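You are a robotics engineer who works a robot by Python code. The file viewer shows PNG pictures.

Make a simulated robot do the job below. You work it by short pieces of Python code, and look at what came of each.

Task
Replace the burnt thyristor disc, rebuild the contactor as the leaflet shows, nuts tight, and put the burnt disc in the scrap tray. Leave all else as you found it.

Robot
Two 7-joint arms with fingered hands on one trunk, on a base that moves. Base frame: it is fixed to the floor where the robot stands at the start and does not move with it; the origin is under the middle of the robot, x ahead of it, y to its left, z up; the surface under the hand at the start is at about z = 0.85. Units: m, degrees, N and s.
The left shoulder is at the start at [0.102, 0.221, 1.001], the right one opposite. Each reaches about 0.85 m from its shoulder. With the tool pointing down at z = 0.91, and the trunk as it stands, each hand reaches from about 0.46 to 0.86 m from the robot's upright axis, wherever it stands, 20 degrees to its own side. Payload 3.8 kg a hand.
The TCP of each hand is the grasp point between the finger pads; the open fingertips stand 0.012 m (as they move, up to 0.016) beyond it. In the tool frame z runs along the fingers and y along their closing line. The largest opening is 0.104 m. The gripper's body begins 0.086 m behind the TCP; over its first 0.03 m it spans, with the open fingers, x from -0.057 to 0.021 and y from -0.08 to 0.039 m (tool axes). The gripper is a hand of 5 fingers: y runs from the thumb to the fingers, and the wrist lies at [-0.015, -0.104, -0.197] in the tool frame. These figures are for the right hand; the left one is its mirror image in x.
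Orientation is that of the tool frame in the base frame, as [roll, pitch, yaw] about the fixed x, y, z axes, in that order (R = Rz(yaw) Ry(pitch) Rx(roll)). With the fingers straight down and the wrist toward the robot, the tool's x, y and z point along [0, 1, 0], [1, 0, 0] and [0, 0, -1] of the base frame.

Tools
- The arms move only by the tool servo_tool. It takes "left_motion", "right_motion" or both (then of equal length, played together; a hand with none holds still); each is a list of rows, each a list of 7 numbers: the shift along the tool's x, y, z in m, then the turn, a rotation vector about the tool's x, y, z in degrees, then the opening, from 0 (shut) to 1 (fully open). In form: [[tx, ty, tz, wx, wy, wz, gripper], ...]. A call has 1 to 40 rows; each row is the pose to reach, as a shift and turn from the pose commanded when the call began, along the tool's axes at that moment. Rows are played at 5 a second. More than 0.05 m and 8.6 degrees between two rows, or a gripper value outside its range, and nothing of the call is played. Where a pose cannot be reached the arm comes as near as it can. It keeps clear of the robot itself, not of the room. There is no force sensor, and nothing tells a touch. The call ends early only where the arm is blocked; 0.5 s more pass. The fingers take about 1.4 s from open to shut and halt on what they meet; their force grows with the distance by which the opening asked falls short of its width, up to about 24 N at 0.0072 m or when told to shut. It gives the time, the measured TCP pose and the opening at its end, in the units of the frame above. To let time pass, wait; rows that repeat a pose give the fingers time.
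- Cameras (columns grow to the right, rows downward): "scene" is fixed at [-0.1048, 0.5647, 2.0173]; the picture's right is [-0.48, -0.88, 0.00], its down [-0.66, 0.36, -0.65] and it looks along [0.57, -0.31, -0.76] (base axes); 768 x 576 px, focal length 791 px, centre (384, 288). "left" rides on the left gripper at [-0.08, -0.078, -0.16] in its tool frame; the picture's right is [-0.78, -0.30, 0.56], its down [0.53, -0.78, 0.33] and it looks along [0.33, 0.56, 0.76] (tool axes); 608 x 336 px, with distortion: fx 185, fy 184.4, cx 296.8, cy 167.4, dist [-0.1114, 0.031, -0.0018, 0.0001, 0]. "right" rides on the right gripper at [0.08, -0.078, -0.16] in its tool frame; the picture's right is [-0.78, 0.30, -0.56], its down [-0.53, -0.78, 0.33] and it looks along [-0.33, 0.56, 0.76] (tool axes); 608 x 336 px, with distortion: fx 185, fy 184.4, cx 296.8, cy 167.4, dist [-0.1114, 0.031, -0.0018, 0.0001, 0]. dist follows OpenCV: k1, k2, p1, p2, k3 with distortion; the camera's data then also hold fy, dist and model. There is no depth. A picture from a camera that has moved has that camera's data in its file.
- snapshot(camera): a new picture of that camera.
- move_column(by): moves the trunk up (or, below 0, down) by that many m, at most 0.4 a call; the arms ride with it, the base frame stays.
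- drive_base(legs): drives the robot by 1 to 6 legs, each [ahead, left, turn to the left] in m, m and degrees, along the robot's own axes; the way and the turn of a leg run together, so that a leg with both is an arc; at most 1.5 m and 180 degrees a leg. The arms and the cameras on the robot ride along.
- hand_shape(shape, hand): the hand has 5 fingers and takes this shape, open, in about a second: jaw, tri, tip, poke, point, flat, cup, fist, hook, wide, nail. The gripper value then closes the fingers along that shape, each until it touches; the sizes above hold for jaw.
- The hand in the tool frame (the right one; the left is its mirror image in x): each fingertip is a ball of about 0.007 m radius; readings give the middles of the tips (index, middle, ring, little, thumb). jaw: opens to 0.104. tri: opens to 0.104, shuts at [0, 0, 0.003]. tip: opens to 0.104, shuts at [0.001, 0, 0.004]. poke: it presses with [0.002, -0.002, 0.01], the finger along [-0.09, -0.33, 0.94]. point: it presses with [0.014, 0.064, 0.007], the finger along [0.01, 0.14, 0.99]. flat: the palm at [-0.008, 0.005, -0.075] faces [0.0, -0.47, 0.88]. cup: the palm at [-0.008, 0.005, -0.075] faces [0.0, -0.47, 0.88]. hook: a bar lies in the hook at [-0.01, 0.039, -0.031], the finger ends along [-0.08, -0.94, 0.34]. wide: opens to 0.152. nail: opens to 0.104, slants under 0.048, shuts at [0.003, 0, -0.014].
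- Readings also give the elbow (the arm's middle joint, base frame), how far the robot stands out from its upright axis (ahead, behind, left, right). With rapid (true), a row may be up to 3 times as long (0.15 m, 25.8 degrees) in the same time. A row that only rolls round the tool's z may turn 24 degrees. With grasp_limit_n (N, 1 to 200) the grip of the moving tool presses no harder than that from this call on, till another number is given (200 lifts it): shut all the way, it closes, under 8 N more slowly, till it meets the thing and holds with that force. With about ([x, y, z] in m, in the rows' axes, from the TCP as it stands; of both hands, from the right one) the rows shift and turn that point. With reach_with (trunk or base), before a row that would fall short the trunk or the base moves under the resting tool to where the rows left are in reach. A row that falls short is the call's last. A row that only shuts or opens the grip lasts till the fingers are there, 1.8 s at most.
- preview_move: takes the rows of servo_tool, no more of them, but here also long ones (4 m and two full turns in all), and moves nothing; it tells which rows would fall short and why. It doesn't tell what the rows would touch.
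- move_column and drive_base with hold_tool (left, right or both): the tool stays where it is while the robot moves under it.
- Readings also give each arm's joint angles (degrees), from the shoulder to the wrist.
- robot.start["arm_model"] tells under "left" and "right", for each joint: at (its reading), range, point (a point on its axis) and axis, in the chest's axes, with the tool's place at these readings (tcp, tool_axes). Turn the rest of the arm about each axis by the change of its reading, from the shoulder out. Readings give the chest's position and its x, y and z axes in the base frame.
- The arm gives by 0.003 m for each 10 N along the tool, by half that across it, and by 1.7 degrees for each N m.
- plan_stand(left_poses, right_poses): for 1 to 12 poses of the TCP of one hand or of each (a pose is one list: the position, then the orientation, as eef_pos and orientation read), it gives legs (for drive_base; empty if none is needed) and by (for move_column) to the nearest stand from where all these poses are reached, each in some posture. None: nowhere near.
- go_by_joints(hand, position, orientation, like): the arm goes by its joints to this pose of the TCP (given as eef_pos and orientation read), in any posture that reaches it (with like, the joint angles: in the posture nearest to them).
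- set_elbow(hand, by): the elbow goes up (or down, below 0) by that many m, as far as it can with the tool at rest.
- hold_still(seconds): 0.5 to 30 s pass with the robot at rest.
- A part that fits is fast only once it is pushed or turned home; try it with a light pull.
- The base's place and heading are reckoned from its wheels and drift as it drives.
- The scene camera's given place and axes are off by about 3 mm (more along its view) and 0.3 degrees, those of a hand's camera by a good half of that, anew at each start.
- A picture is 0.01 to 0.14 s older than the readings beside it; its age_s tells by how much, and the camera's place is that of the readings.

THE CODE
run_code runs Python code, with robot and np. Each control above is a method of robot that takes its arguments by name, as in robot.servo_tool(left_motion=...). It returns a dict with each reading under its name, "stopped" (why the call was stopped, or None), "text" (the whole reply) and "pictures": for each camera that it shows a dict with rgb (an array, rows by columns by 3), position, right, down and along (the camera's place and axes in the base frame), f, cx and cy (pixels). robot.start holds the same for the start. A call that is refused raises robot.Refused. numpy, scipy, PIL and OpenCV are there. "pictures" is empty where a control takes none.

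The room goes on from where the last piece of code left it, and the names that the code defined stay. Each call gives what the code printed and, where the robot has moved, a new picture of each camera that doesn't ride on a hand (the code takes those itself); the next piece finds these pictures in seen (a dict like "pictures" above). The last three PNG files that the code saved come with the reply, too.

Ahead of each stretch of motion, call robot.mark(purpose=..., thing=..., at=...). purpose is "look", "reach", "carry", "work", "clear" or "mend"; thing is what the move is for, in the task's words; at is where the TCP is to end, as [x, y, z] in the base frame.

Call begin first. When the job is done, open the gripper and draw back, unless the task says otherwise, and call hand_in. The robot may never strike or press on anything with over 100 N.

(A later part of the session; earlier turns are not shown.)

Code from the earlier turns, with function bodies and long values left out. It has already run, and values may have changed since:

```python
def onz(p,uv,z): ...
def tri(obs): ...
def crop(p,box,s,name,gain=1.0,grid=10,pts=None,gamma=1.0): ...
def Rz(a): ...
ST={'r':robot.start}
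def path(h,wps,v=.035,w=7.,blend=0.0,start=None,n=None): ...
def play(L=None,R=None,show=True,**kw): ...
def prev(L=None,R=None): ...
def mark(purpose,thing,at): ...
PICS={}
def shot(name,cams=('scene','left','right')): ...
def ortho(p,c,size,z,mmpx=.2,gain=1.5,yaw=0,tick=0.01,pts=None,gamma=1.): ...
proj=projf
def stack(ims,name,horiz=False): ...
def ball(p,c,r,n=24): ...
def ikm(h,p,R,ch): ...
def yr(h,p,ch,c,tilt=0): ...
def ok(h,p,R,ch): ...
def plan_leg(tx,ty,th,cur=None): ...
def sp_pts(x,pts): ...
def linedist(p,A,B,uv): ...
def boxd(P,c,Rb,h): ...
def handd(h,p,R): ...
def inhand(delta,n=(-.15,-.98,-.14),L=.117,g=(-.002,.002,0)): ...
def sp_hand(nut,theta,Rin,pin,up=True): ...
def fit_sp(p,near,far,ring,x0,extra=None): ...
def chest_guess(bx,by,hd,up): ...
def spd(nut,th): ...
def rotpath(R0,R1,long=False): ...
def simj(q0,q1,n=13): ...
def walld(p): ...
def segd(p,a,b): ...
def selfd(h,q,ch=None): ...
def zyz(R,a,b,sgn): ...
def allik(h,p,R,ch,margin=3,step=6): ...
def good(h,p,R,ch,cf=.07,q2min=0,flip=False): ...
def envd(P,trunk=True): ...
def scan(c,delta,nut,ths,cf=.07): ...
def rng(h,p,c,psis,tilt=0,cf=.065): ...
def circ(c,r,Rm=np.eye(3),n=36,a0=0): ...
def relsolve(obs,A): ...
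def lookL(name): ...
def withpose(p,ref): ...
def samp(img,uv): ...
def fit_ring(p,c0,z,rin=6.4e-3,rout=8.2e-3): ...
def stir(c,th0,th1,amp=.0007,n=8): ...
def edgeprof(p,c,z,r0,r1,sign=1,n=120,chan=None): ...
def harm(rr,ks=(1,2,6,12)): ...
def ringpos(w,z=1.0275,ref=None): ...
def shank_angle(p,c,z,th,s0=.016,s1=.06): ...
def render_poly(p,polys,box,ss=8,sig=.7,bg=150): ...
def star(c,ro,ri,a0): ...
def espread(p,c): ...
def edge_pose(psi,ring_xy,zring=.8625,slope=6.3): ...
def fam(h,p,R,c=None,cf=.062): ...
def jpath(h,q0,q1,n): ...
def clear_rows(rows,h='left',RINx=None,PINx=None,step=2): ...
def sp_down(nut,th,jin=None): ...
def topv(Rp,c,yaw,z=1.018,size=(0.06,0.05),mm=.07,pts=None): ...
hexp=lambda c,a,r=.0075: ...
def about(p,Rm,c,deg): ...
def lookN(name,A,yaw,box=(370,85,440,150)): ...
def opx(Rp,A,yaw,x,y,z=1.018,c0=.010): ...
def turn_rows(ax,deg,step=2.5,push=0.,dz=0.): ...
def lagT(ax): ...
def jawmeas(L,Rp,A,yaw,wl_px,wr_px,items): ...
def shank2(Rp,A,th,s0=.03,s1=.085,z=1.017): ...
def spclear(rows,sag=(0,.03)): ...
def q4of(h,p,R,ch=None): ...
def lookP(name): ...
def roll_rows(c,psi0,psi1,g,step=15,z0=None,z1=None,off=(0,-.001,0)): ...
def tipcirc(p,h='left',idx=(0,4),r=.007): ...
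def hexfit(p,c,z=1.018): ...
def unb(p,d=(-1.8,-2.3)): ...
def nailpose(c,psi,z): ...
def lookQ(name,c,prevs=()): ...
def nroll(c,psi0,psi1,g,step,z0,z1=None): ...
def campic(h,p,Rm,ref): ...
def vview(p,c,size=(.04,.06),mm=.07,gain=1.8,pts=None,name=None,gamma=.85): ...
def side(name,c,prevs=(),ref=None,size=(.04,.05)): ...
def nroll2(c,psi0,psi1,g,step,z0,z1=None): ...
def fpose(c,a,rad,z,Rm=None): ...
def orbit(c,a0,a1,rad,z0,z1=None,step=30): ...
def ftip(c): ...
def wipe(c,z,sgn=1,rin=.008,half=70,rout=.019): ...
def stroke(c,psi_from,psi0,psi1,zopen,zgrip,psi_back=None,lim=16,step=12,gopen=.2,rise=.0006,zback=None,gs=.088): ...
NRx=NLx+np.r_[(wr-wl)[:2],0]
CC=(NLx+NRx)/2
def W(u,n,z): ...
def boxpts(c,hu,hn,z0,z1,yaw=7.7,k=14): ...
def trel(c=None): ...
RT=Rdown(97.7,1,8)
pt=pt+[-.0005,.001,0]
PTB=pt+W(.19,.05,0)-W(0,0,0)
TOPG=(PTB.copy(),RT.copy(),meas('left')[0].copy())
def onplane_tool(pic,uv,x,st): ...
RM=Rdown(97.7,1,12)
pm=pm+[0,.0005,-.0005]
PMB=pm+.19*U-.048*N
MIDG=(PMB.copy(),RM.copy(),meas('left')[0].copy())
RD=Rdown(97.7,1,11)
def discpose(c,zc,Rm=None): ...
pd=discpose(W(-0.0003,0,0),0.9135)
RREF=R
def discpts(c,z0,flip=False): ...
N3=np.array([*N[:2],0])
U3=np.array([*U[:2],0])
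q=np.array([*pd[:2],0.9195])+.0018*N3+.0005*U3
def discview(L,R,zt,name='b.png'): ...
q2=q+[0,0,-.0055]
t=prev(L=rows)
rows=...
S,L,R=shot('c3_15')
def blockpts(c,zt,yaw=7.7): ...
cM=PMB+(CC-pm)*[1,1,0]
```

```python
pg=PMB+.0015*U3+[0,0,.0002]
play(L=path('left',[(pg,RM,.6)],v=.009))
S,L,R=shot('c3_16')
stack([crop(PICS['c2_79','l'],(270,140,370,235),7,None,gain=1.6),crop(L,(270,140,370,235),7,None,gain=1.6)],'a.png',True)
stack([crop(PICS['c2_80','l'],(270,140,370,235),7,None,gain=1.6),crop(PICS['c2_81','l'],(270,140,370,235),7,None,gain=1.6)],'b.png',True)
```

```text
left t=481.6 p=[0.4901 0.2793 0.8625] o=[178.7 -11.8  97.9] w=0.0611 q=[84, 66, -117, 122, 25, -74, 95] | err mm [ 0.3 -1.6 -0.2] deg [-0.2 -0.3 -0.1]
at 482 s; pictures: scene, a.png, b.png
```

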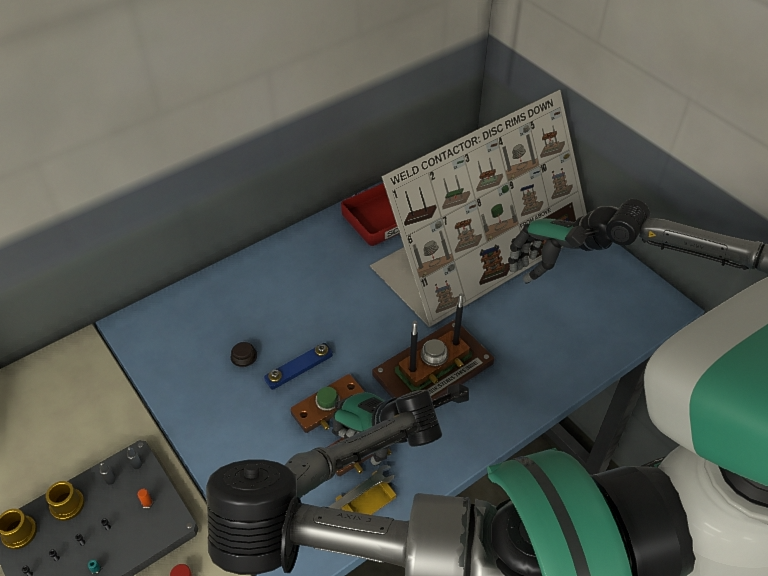

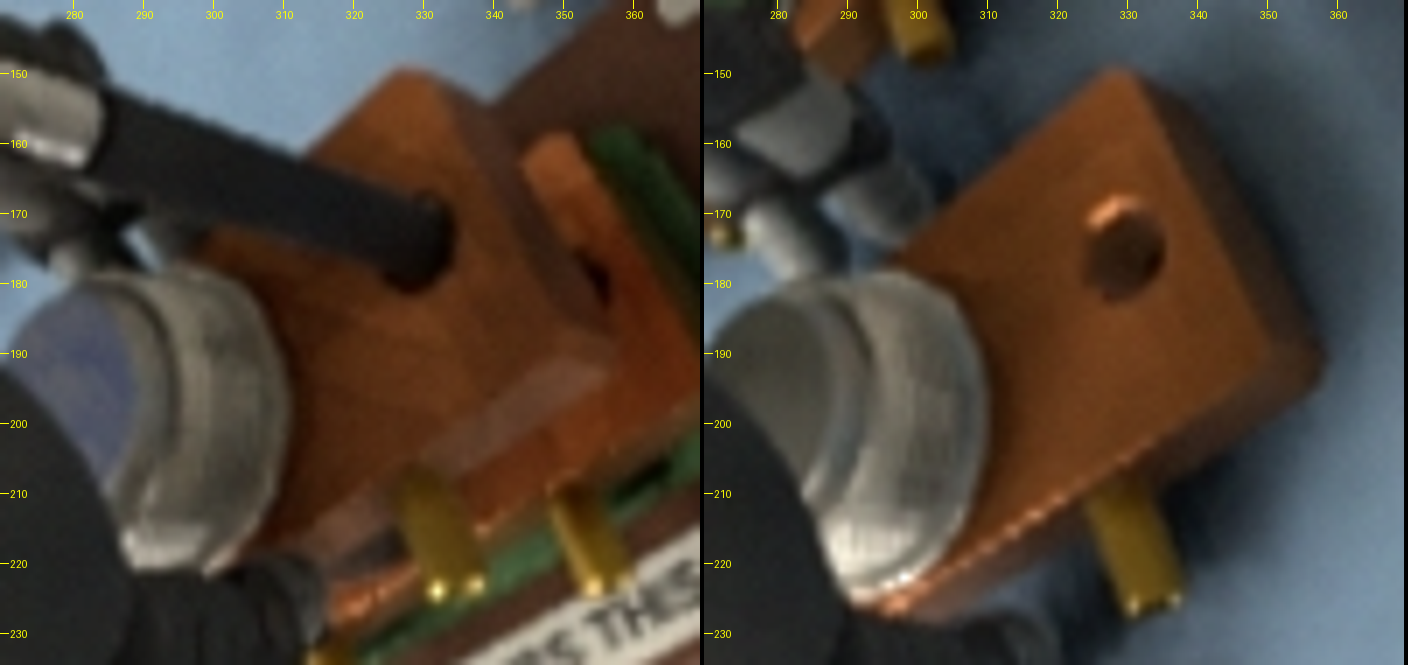

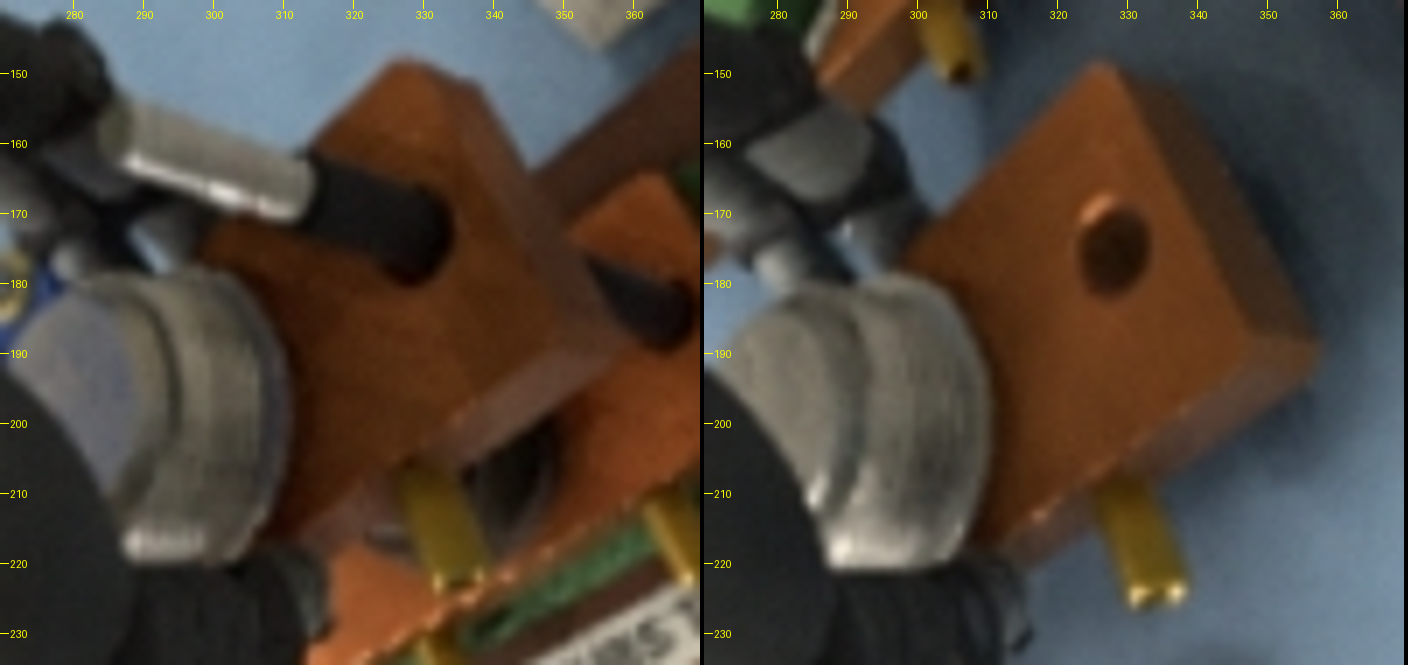

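```python
pg2=pg+.001*U3-.0007*N3
play(L=[(pg2,RM,.56),(pg2,RM,0.)],grasp_limit_n=200)
S,La,R=shot('c3_17'); print(np.array(ST['r']['left_fingertips']).round(4).tolist())
mark('carry','middle cooling block with the good disc',pm)
ph=np.array([*pm[:2],1.053])
rows=path('left',[(pg2+[0,0,.03],RM,0.,.02),(pg2+[0.012,-.012,.12],RM,0.),(np.array([0.525,0.225,1.06]),RM,0.),(np.array([*pm[:2],1.064]),RM,0.),(ph,RM,0.,.01)],v=.036,blend=.7)
for x in rows: print(x[0].round(4),round(q4of('left',x[0],x[1])))
t=prev(L=rows); print(t[:100])
```

```text
left t=482.6 p=[0.4902 0.2797 0.8627] o=[178.8 -11.9  97.8] w=0.0435 q=[84, 66, -117, 122, 25, -74, 94] | err mm [ 1.2 -2.1  0. ] deg [-0.1 -0.2 -0.1]
[[-0.0083, 0.0306, 0.0036], [0.0085, 0.0302, 0.0029], [0.0251, -0.0078, -0.0609], [0.0364, -0.0073, -0.0675], [-0.0009, -0.0281, 0.0024]]
[0.489  0.2818 0.8722] 123
[0.4897 0.281  0.8938] 125
[0.4931 0.2777 0.9237] 127
[0.4976 0.2732 0.9574] 129
[0.5036 0.2644 0.9892] 129
[0.512  0.2491 1.0184] 128
[0.521  0.2318 1.0457] 125
[0.5303 0.2067 1.0598] 122
[0.5401 0.1744 1.0616] 117
[0.5499 0.1416 1.0626] 111
[0.5589 0.1113 1.0628] 106
[0.563  0.0976 1.0578] 103
[0.563  0.0976 1.053 ] 103
every row is in reach
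left fingertips at the last pose, as now bent (base frame): [[0.594, 0.094, 1.
at 483 s; pictures: scene
```

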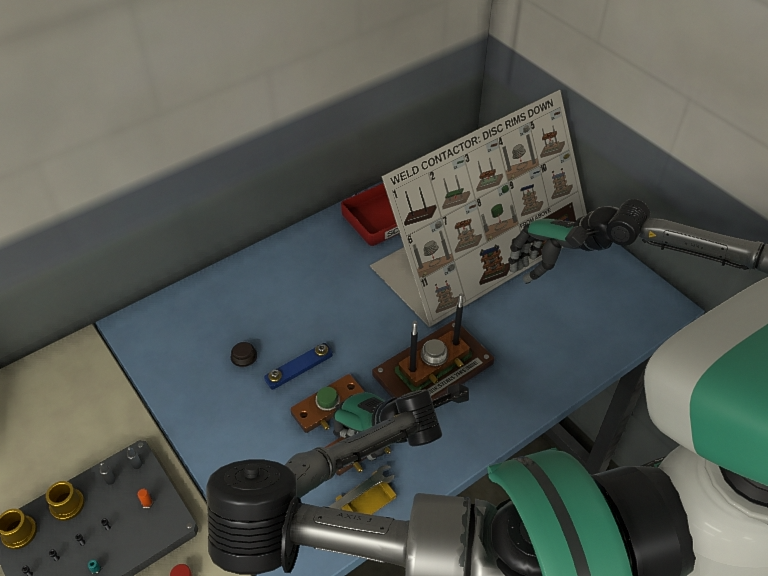

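```python
play(L=rows)
S,L,R=shot('c3_18'); print(np.array(ST['r']['left_fingertips']).round(4).tolist())
stack([crop(La,(270,140,370,235),7,None,gain=1.6),crop(L,(270,140,370,235),7,None,gain=1.6)],'a.png',True)
crop(R,(0,0,160,150),7,'b.png',gain=1.6)
crop(S,(380,260,500,380),8,'c.png',gain=1.6)
```

```text
left t=486.4 p=[0.5637 0.0961 1.0527] o=[179.2 -12.   97.8] w=0.0419 q=[100, 34, -100, 103, 57, -93, 85] | err mm [ 0.7 -1.5 -0.3] deg [-0.   0.2 -0.1]
[[-0.0086, 0.0299, 0.0039], [0.0085, 0.0302, 0.0029], [0.025, -0.0049, -0.0666], [0.0376, -0.0058, -0.071], [0.0007, -0.0286, 0.0028]]
at 486 s; pictures: scene, a.png, b.png, c.png
```

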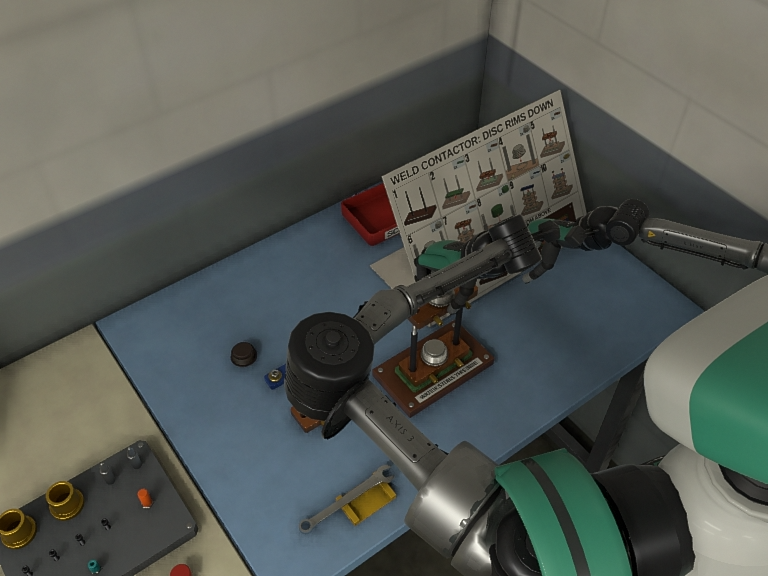

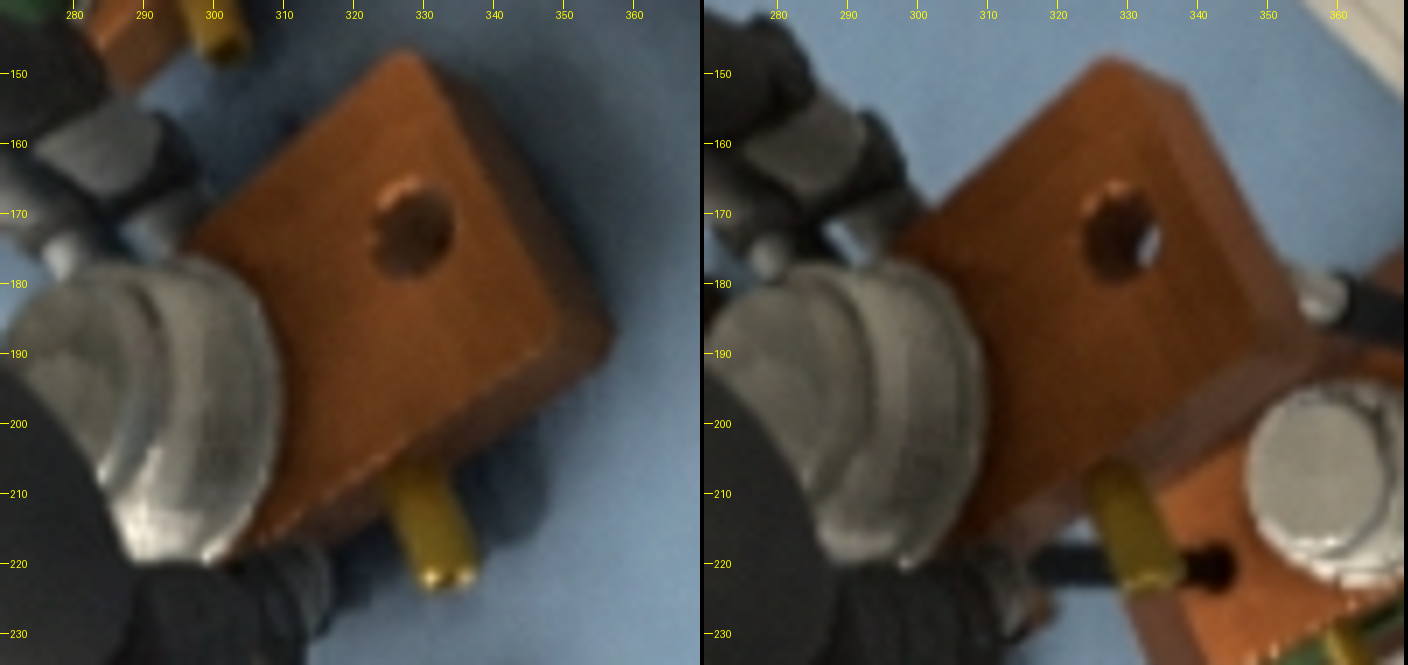

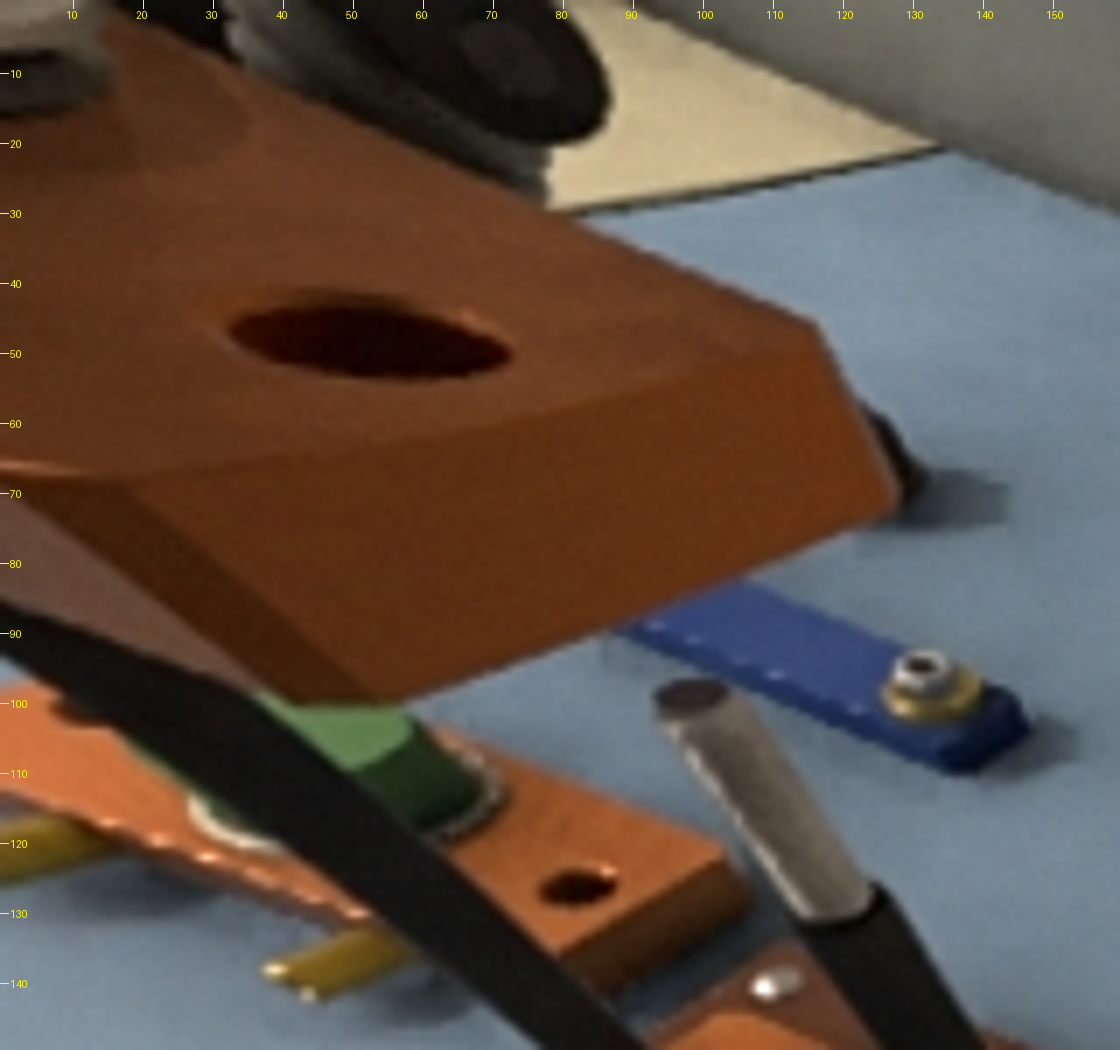

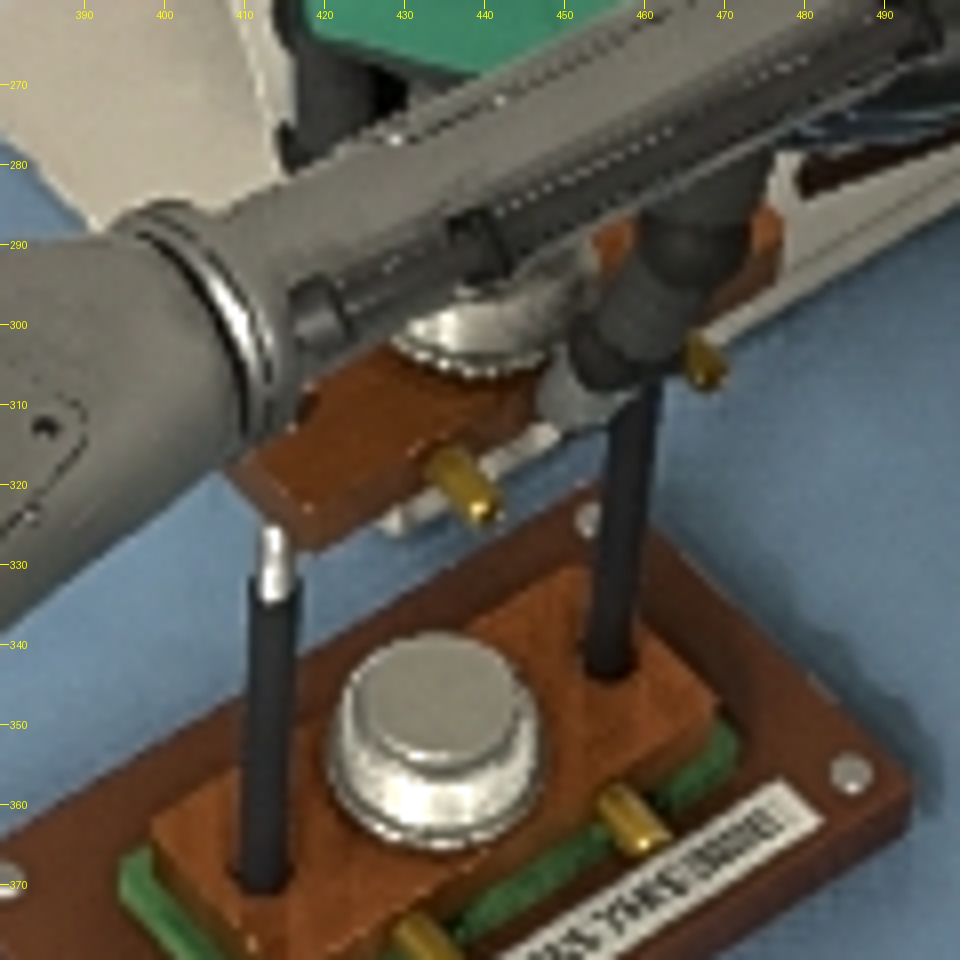

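```python
Rr=withpose(R,RREF); Lu=unb(L)
X,e=tri([(Rr,(52.5,48.3)),(Lu,(328.5,173.0))]); print(X,e,(X-NRx)@U3*1e3,(X-NRx)@N3*1e3)
print('tip seen in right at',onz(Rr,(98.5,99),1.0245),NRx)
for z in (1.052,1.054,1.056): print(z,[( (onz(p,uv,z)-NRx)@np.stack([U3,N3],1)*1e3).round(1) for p,uv in((Rr,(52.5,48.3)),(Lu,(328.5,173.0)))])
zt=1.054
stack([ortho(Lu,CC,(.09,.15),zt,mmpx=.16,gain=1.5,yaw=7.7,pts=blockpts(CC,zt)),ortho(unb(PICS['c2_80','l']),CC,(.09,.15),.970,mmpx=.16,gain=1.5,yaw=7.7,pts=blockpts(CC,.970))],'a.png')
```

```text
[0.5679 0.0498 1.0576] [array([ 1.53, -0.9 ]), array([0.42, 0.87])] -0.6394933120013812 -1.6013364969001302
tip seen in right at [0.5695 0.0512 1.0245] [0.5694 0.0507 1.012 ]
1.052 [array([10.8,  2.9]), array([2.1, 2.7])]
1.054 [array([6.5, 0.9]), array([1.1, 1.5])]
1.056 [array([ 2.2, -1.1]), array([0.1, 0.4])]
at 486 s; pictures: a.png
```

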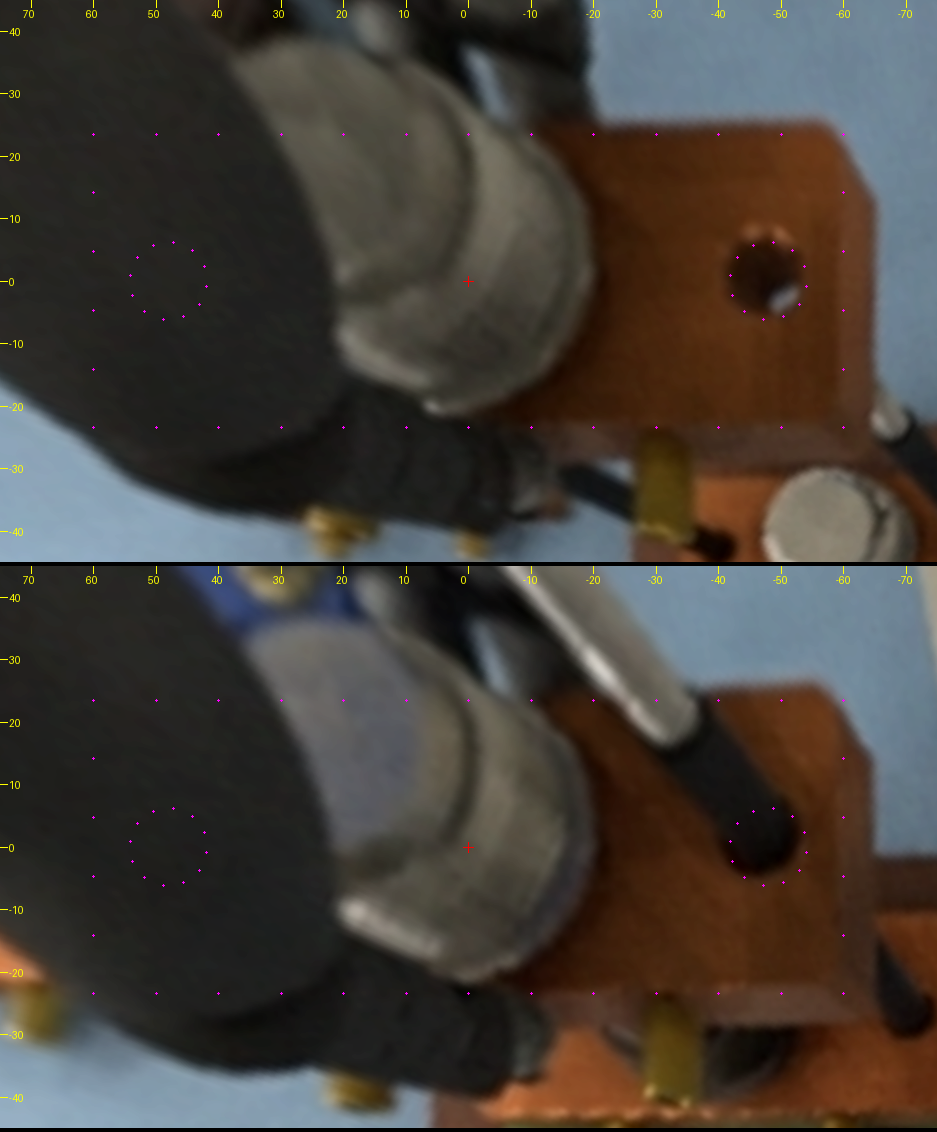

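```python
q=np.array([*pm[:2],1.014])+.0004*U3
play(L=path('left',[(q,RM,0.)],v=.008))
S,L,R=shot('c3_19')
stack([crop(PICS['c3_18','l'],(270,140,370,235),7,None,gain=1.6),crop(L,(270,140,370,235),7,None,gain=1.6)],'a.png',True)
crop(R,(20,40,180,190),6,'b.png',gain=1.6)
crop(S,(380,260,500,380),8,'c.png',gain=1.6)
```

```text
left t=488.1 p=[0.5625 0.0966 1.0137] o=[179.2 -12.   97.8] w=0.0416 q=[97, 34, -103, 103, 53, -90, 88] | err mm [-0.5 -1.3 -0.3] deg [-0.   0.2 -0.1]
at 488 s; pictures: scene, a.png, b.png, c.png
```

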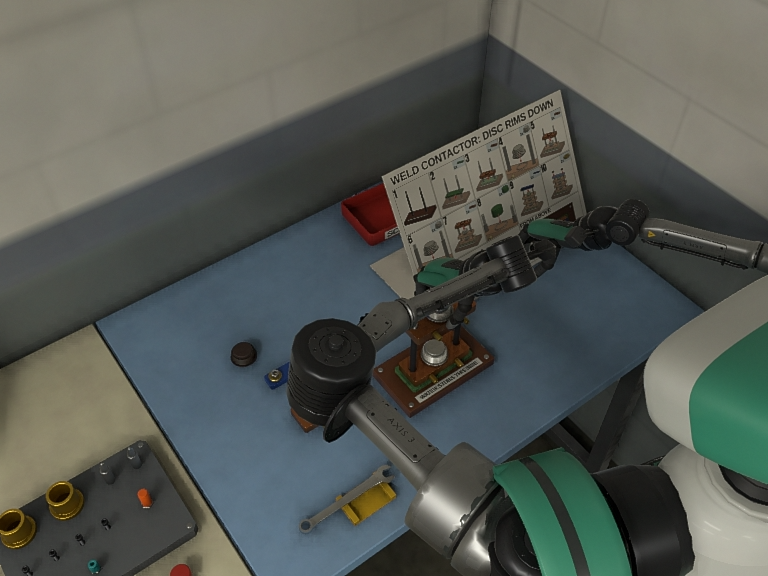

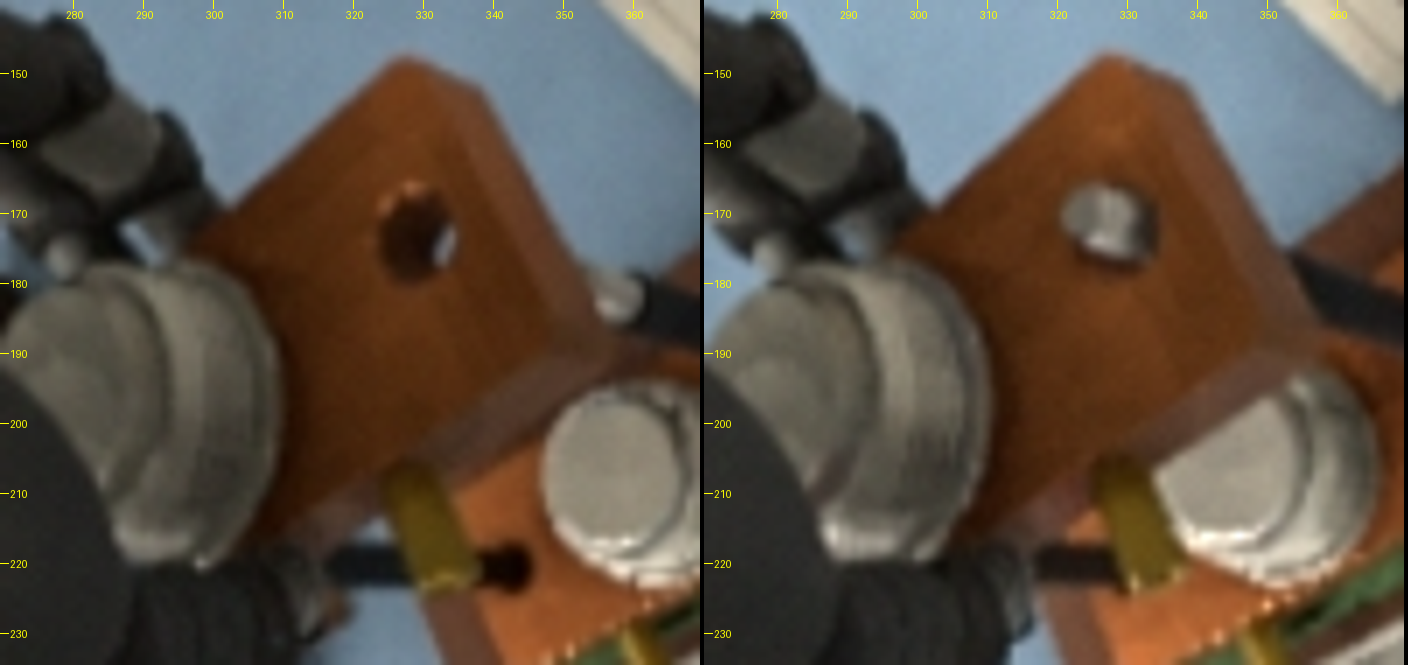

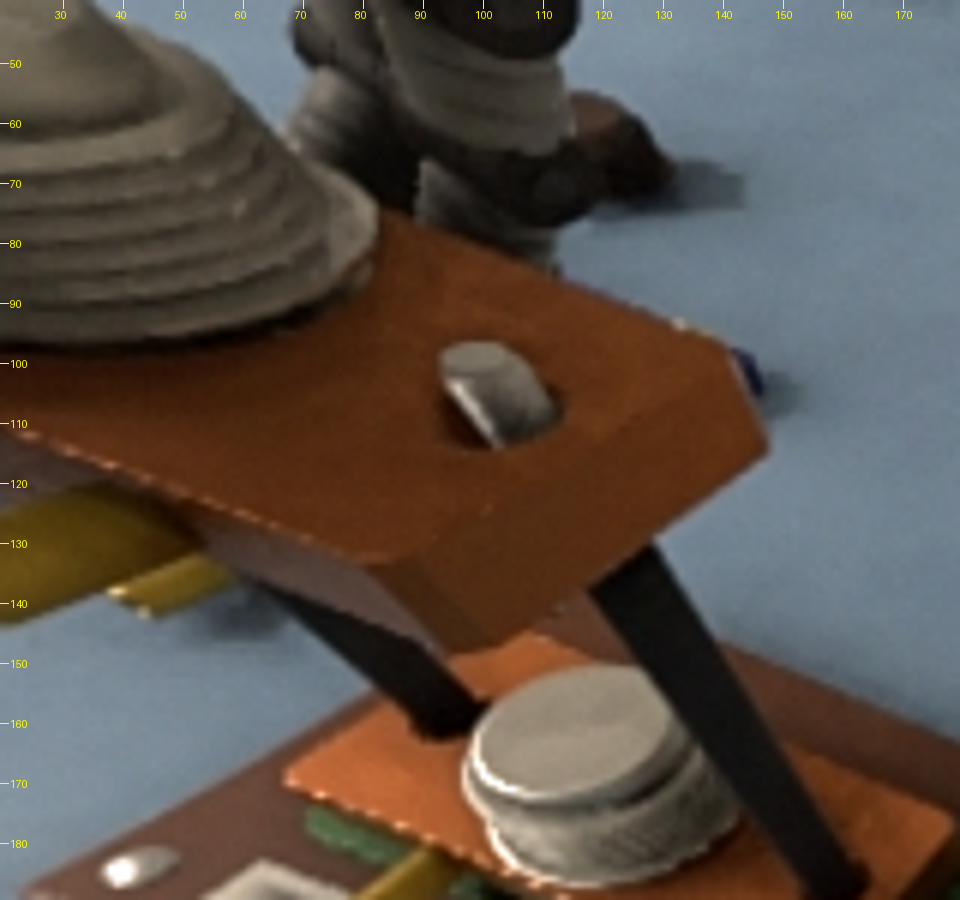

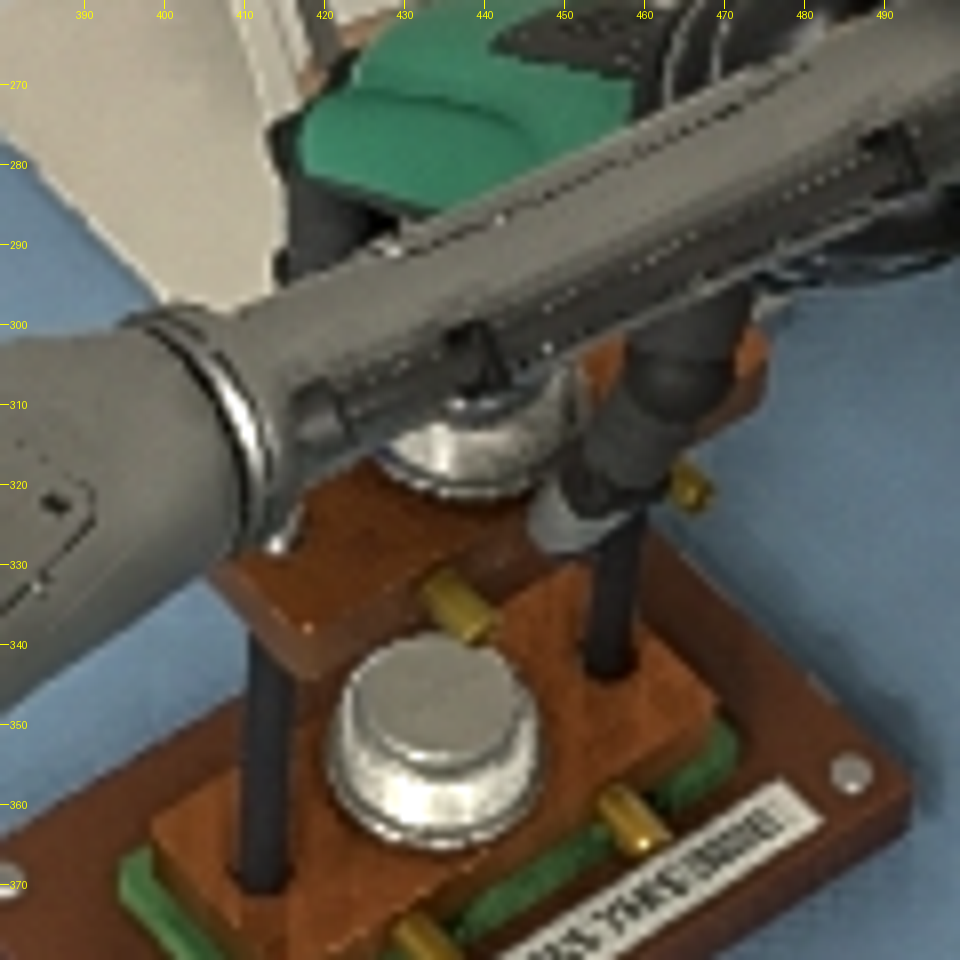

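```python
q=np.array([*pm[:2],1.001])+.0005*U3+.0008*N3
play(L=path('left',[(q,RM,0.)],v=.005))
S,L,R=shot('c3_20')
stack([crop(PICS['c3_19','l'],(270,140,370,235),7,None,gain=1.6),crop(L,(270,140,370,235),7,None,gain=1.6)],'a.png',True)
crop(R,(20,40,180,190),6,'b.png',gain=1.6)
```

```text
left t=489.2 p=[0.564  0.0974 1.001 ] o=[179.2 -12.   97.8] w=0.0412 q=[96, 33, -103, 102, 52, -89, 88] | err mm [ 0.3 -0.8  0. ] deg [-0.   0.2 -0.1]
at 489 s; pictures: scene, a.png, b.png
```

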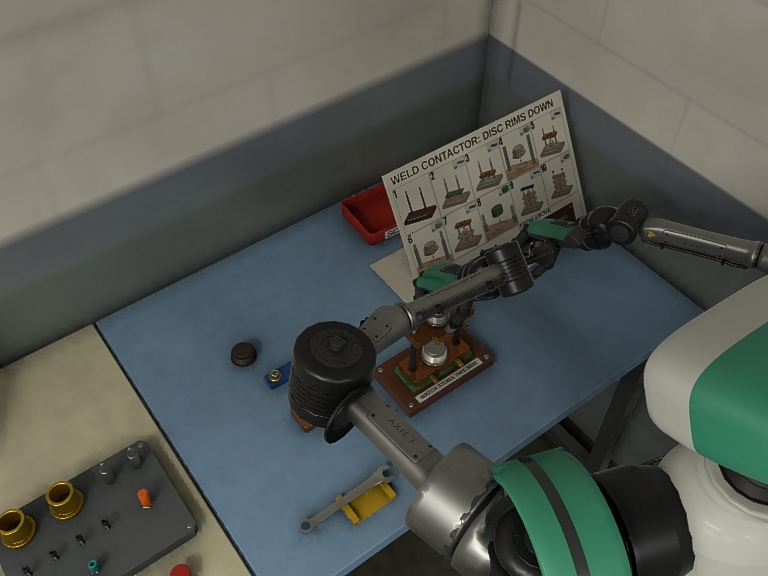

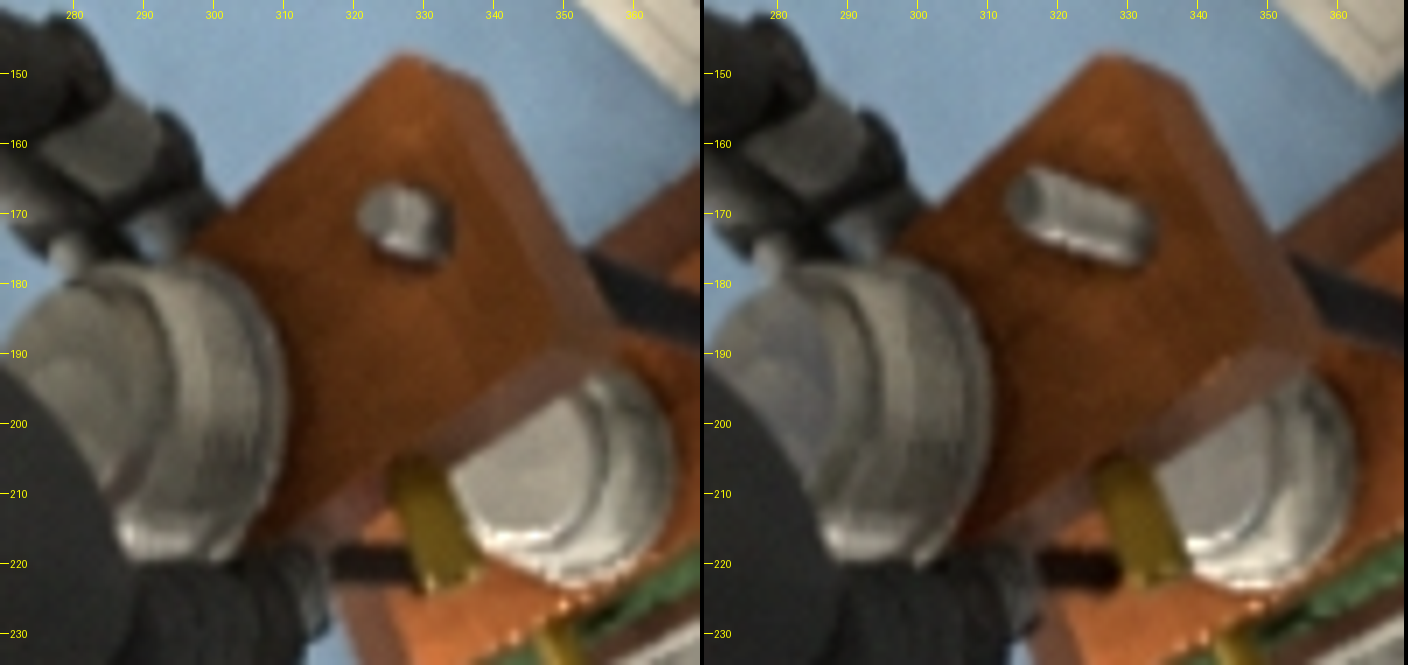

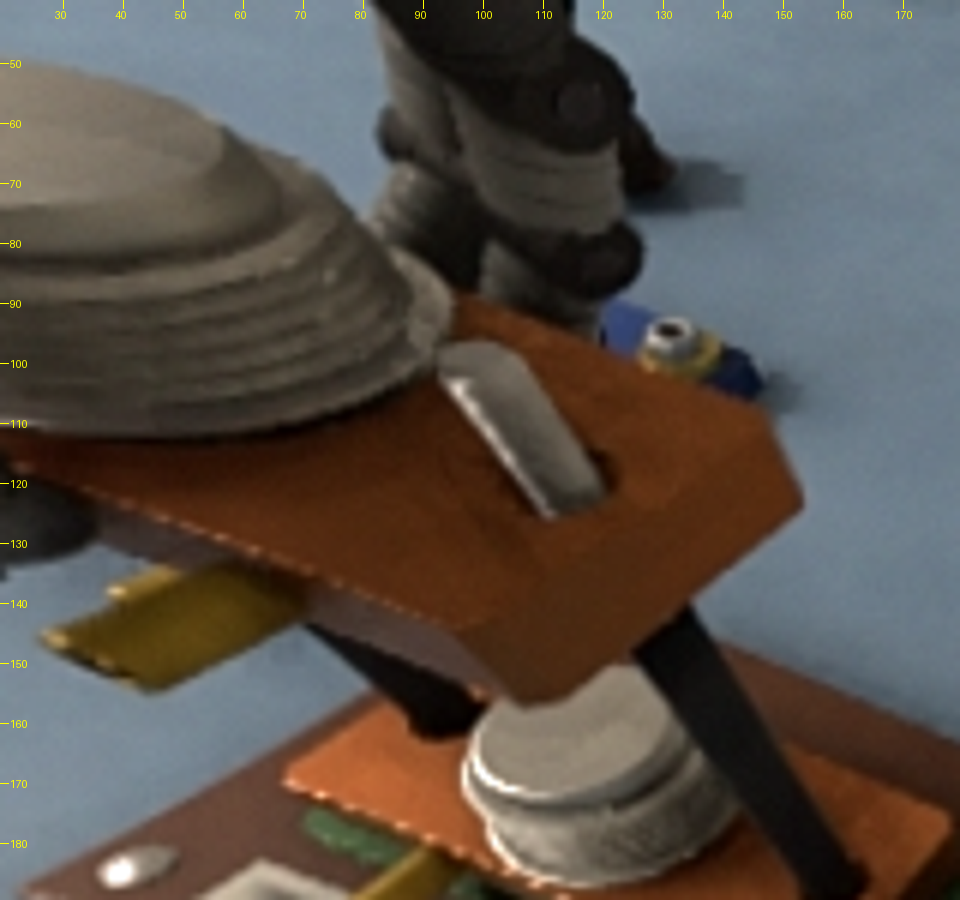

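```python
q2=np.array([*q[:2],0.9335])-.0004*N3
play(L=path('left',[(q2+[0,0,.010],RM,0.,.014),(q2,RM,0.,.005)],blend=.4))
S,L,R=shot('c3_21')
stack([crop(PICS['c2_79','l'],(270,140,370,235),7,None,gain=1.6),crop(L,(270,140,370,235),7,None,gain=1.6)],'a.png',True)
crop(R,(20,70,200,220),6,'b.png',gain=1.6,pts=proj(withpose(R,RREF),blockpts(CC,.938)))
```

```text
left t=491.2 p=[0.5635 0.097  0.934 ] o=[179.1 -12.1  97.9] w=0.0412 q=[90, 31, -108, 98, 46, -84, 93] | err mm [ 0.2 -1.1  0.5] deg [0.1 0.1 0. ]
at 491 s; pictures: scene, a.png, b.png
```

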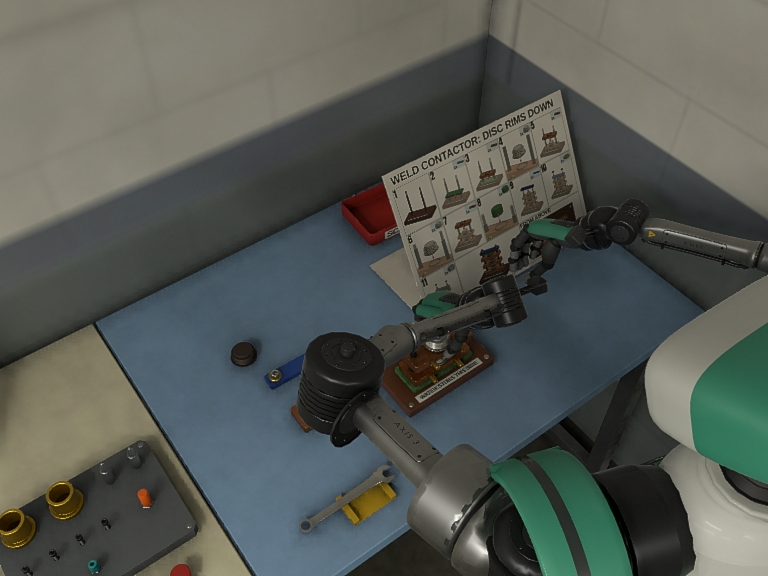

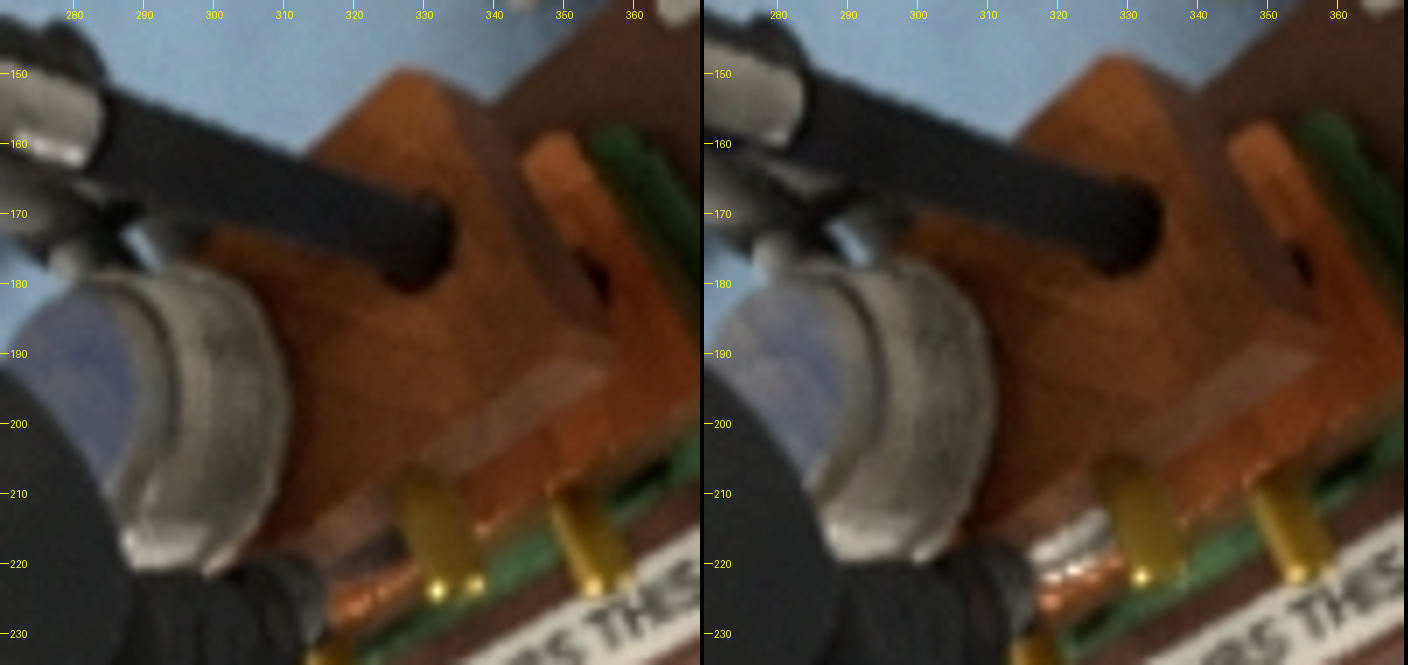

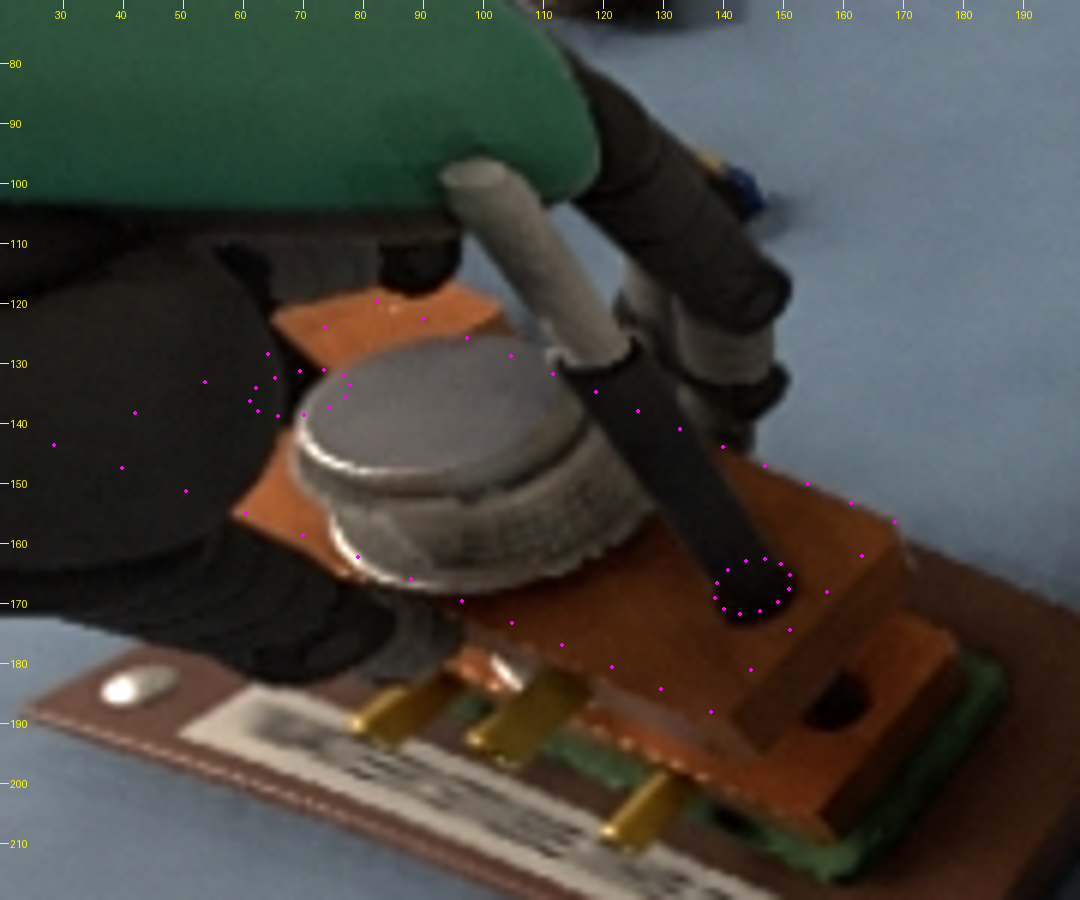

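```python
print(TOPG,pt)
for k in range(70,78):
    s=PICS['c2_%d'%k,'l']['state']; print(k,s['time_s'],s['left_eef_pos'],s['left_gripper_width'])
mark('clear','middle cooling block',[*q2[:2],1.06])
play(L=[(q2,RM,.6)],show=False)
S,L,R=shot('c3_22'); R22=R
mark('reach','top cooling block with the puck',PTB)
rows=path('left',[(np.array([*q2[:2],0.975]),RM,.6,.022),(np.array([*q2[:2],1.068]),RM,.62,.04),(np.array([0.575,0.195,1.06]),RT,.62),(PTB+[0,-0.008,.09],RT,.62),(PTB+[0,0,.04],RT,.62,.025),(PTB+[0,0,.016],RT,.62,.014)],v=.04,blend=.6)
t=prev(L=rows); print(t[:100])
play(L=rows)
S,L,R=shot('c3_23')
cT=PTB+(CC-pt)*[1,1,0]
stack([ortho(unb(L),cT,(.09,.15),.865,mmpx=.13,gain=1.5,yaw=7.7,pts=blockpts(cT,.865))],'a.png')
crop(R,(20,70,200,220),6,'b.png',gain=1.6,pts=proj(withpose(R,RREF),blockpts(CC,.938)))
```

```text
(array([0.5865, 0.2938, 0.862 ]), array([[-0.1351,  0.9908, -0.0015],
       [ 0.981 ,  0.134 ,  0.1402],
       [ 0.1392,  0.0175, -0.9901]]), array([0.586 , 0.2937, 0.8636])) [0.5624 0.0988 0.9745]
70 421.3 [0.6804, 0.3055, 0.8642] 0.0226
71 423.2 [0.6809, 0.3066, 0.8924] 0.0515
72 426.0 [0.5651, 0.0969, 0.9877] 0.0662
73 428.8 [0.5626, 0.0979, 0.9734] 0.0433
74 429.9 [0.5623, 0.0985, 0.9845] 0.0409
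75 433.1 [0.5867, 0.2922, 0.876] 0.0403
76 434.5 [0.586, 0.2937, 0.8636] 0.0403
77 436.6 [0.5887, 0.2947, 0.9204] 0.0671
every row is in reach
left fingertips at the last pose, as now bent (base frame): [[0.625, 0.29, 0.8
left t=496.6 p=[0.5849 0.2938 0.8767] o=[178.8  -8.2  97.7] w=0.0640 q=[86, 62, -112, 105, 35, -61, 84] | err mm [-1.6 -0.  -1.3] deg [ 0.2 -0.2 -0.2]
at 497 s; pictures: scene, a.png, b.png
```

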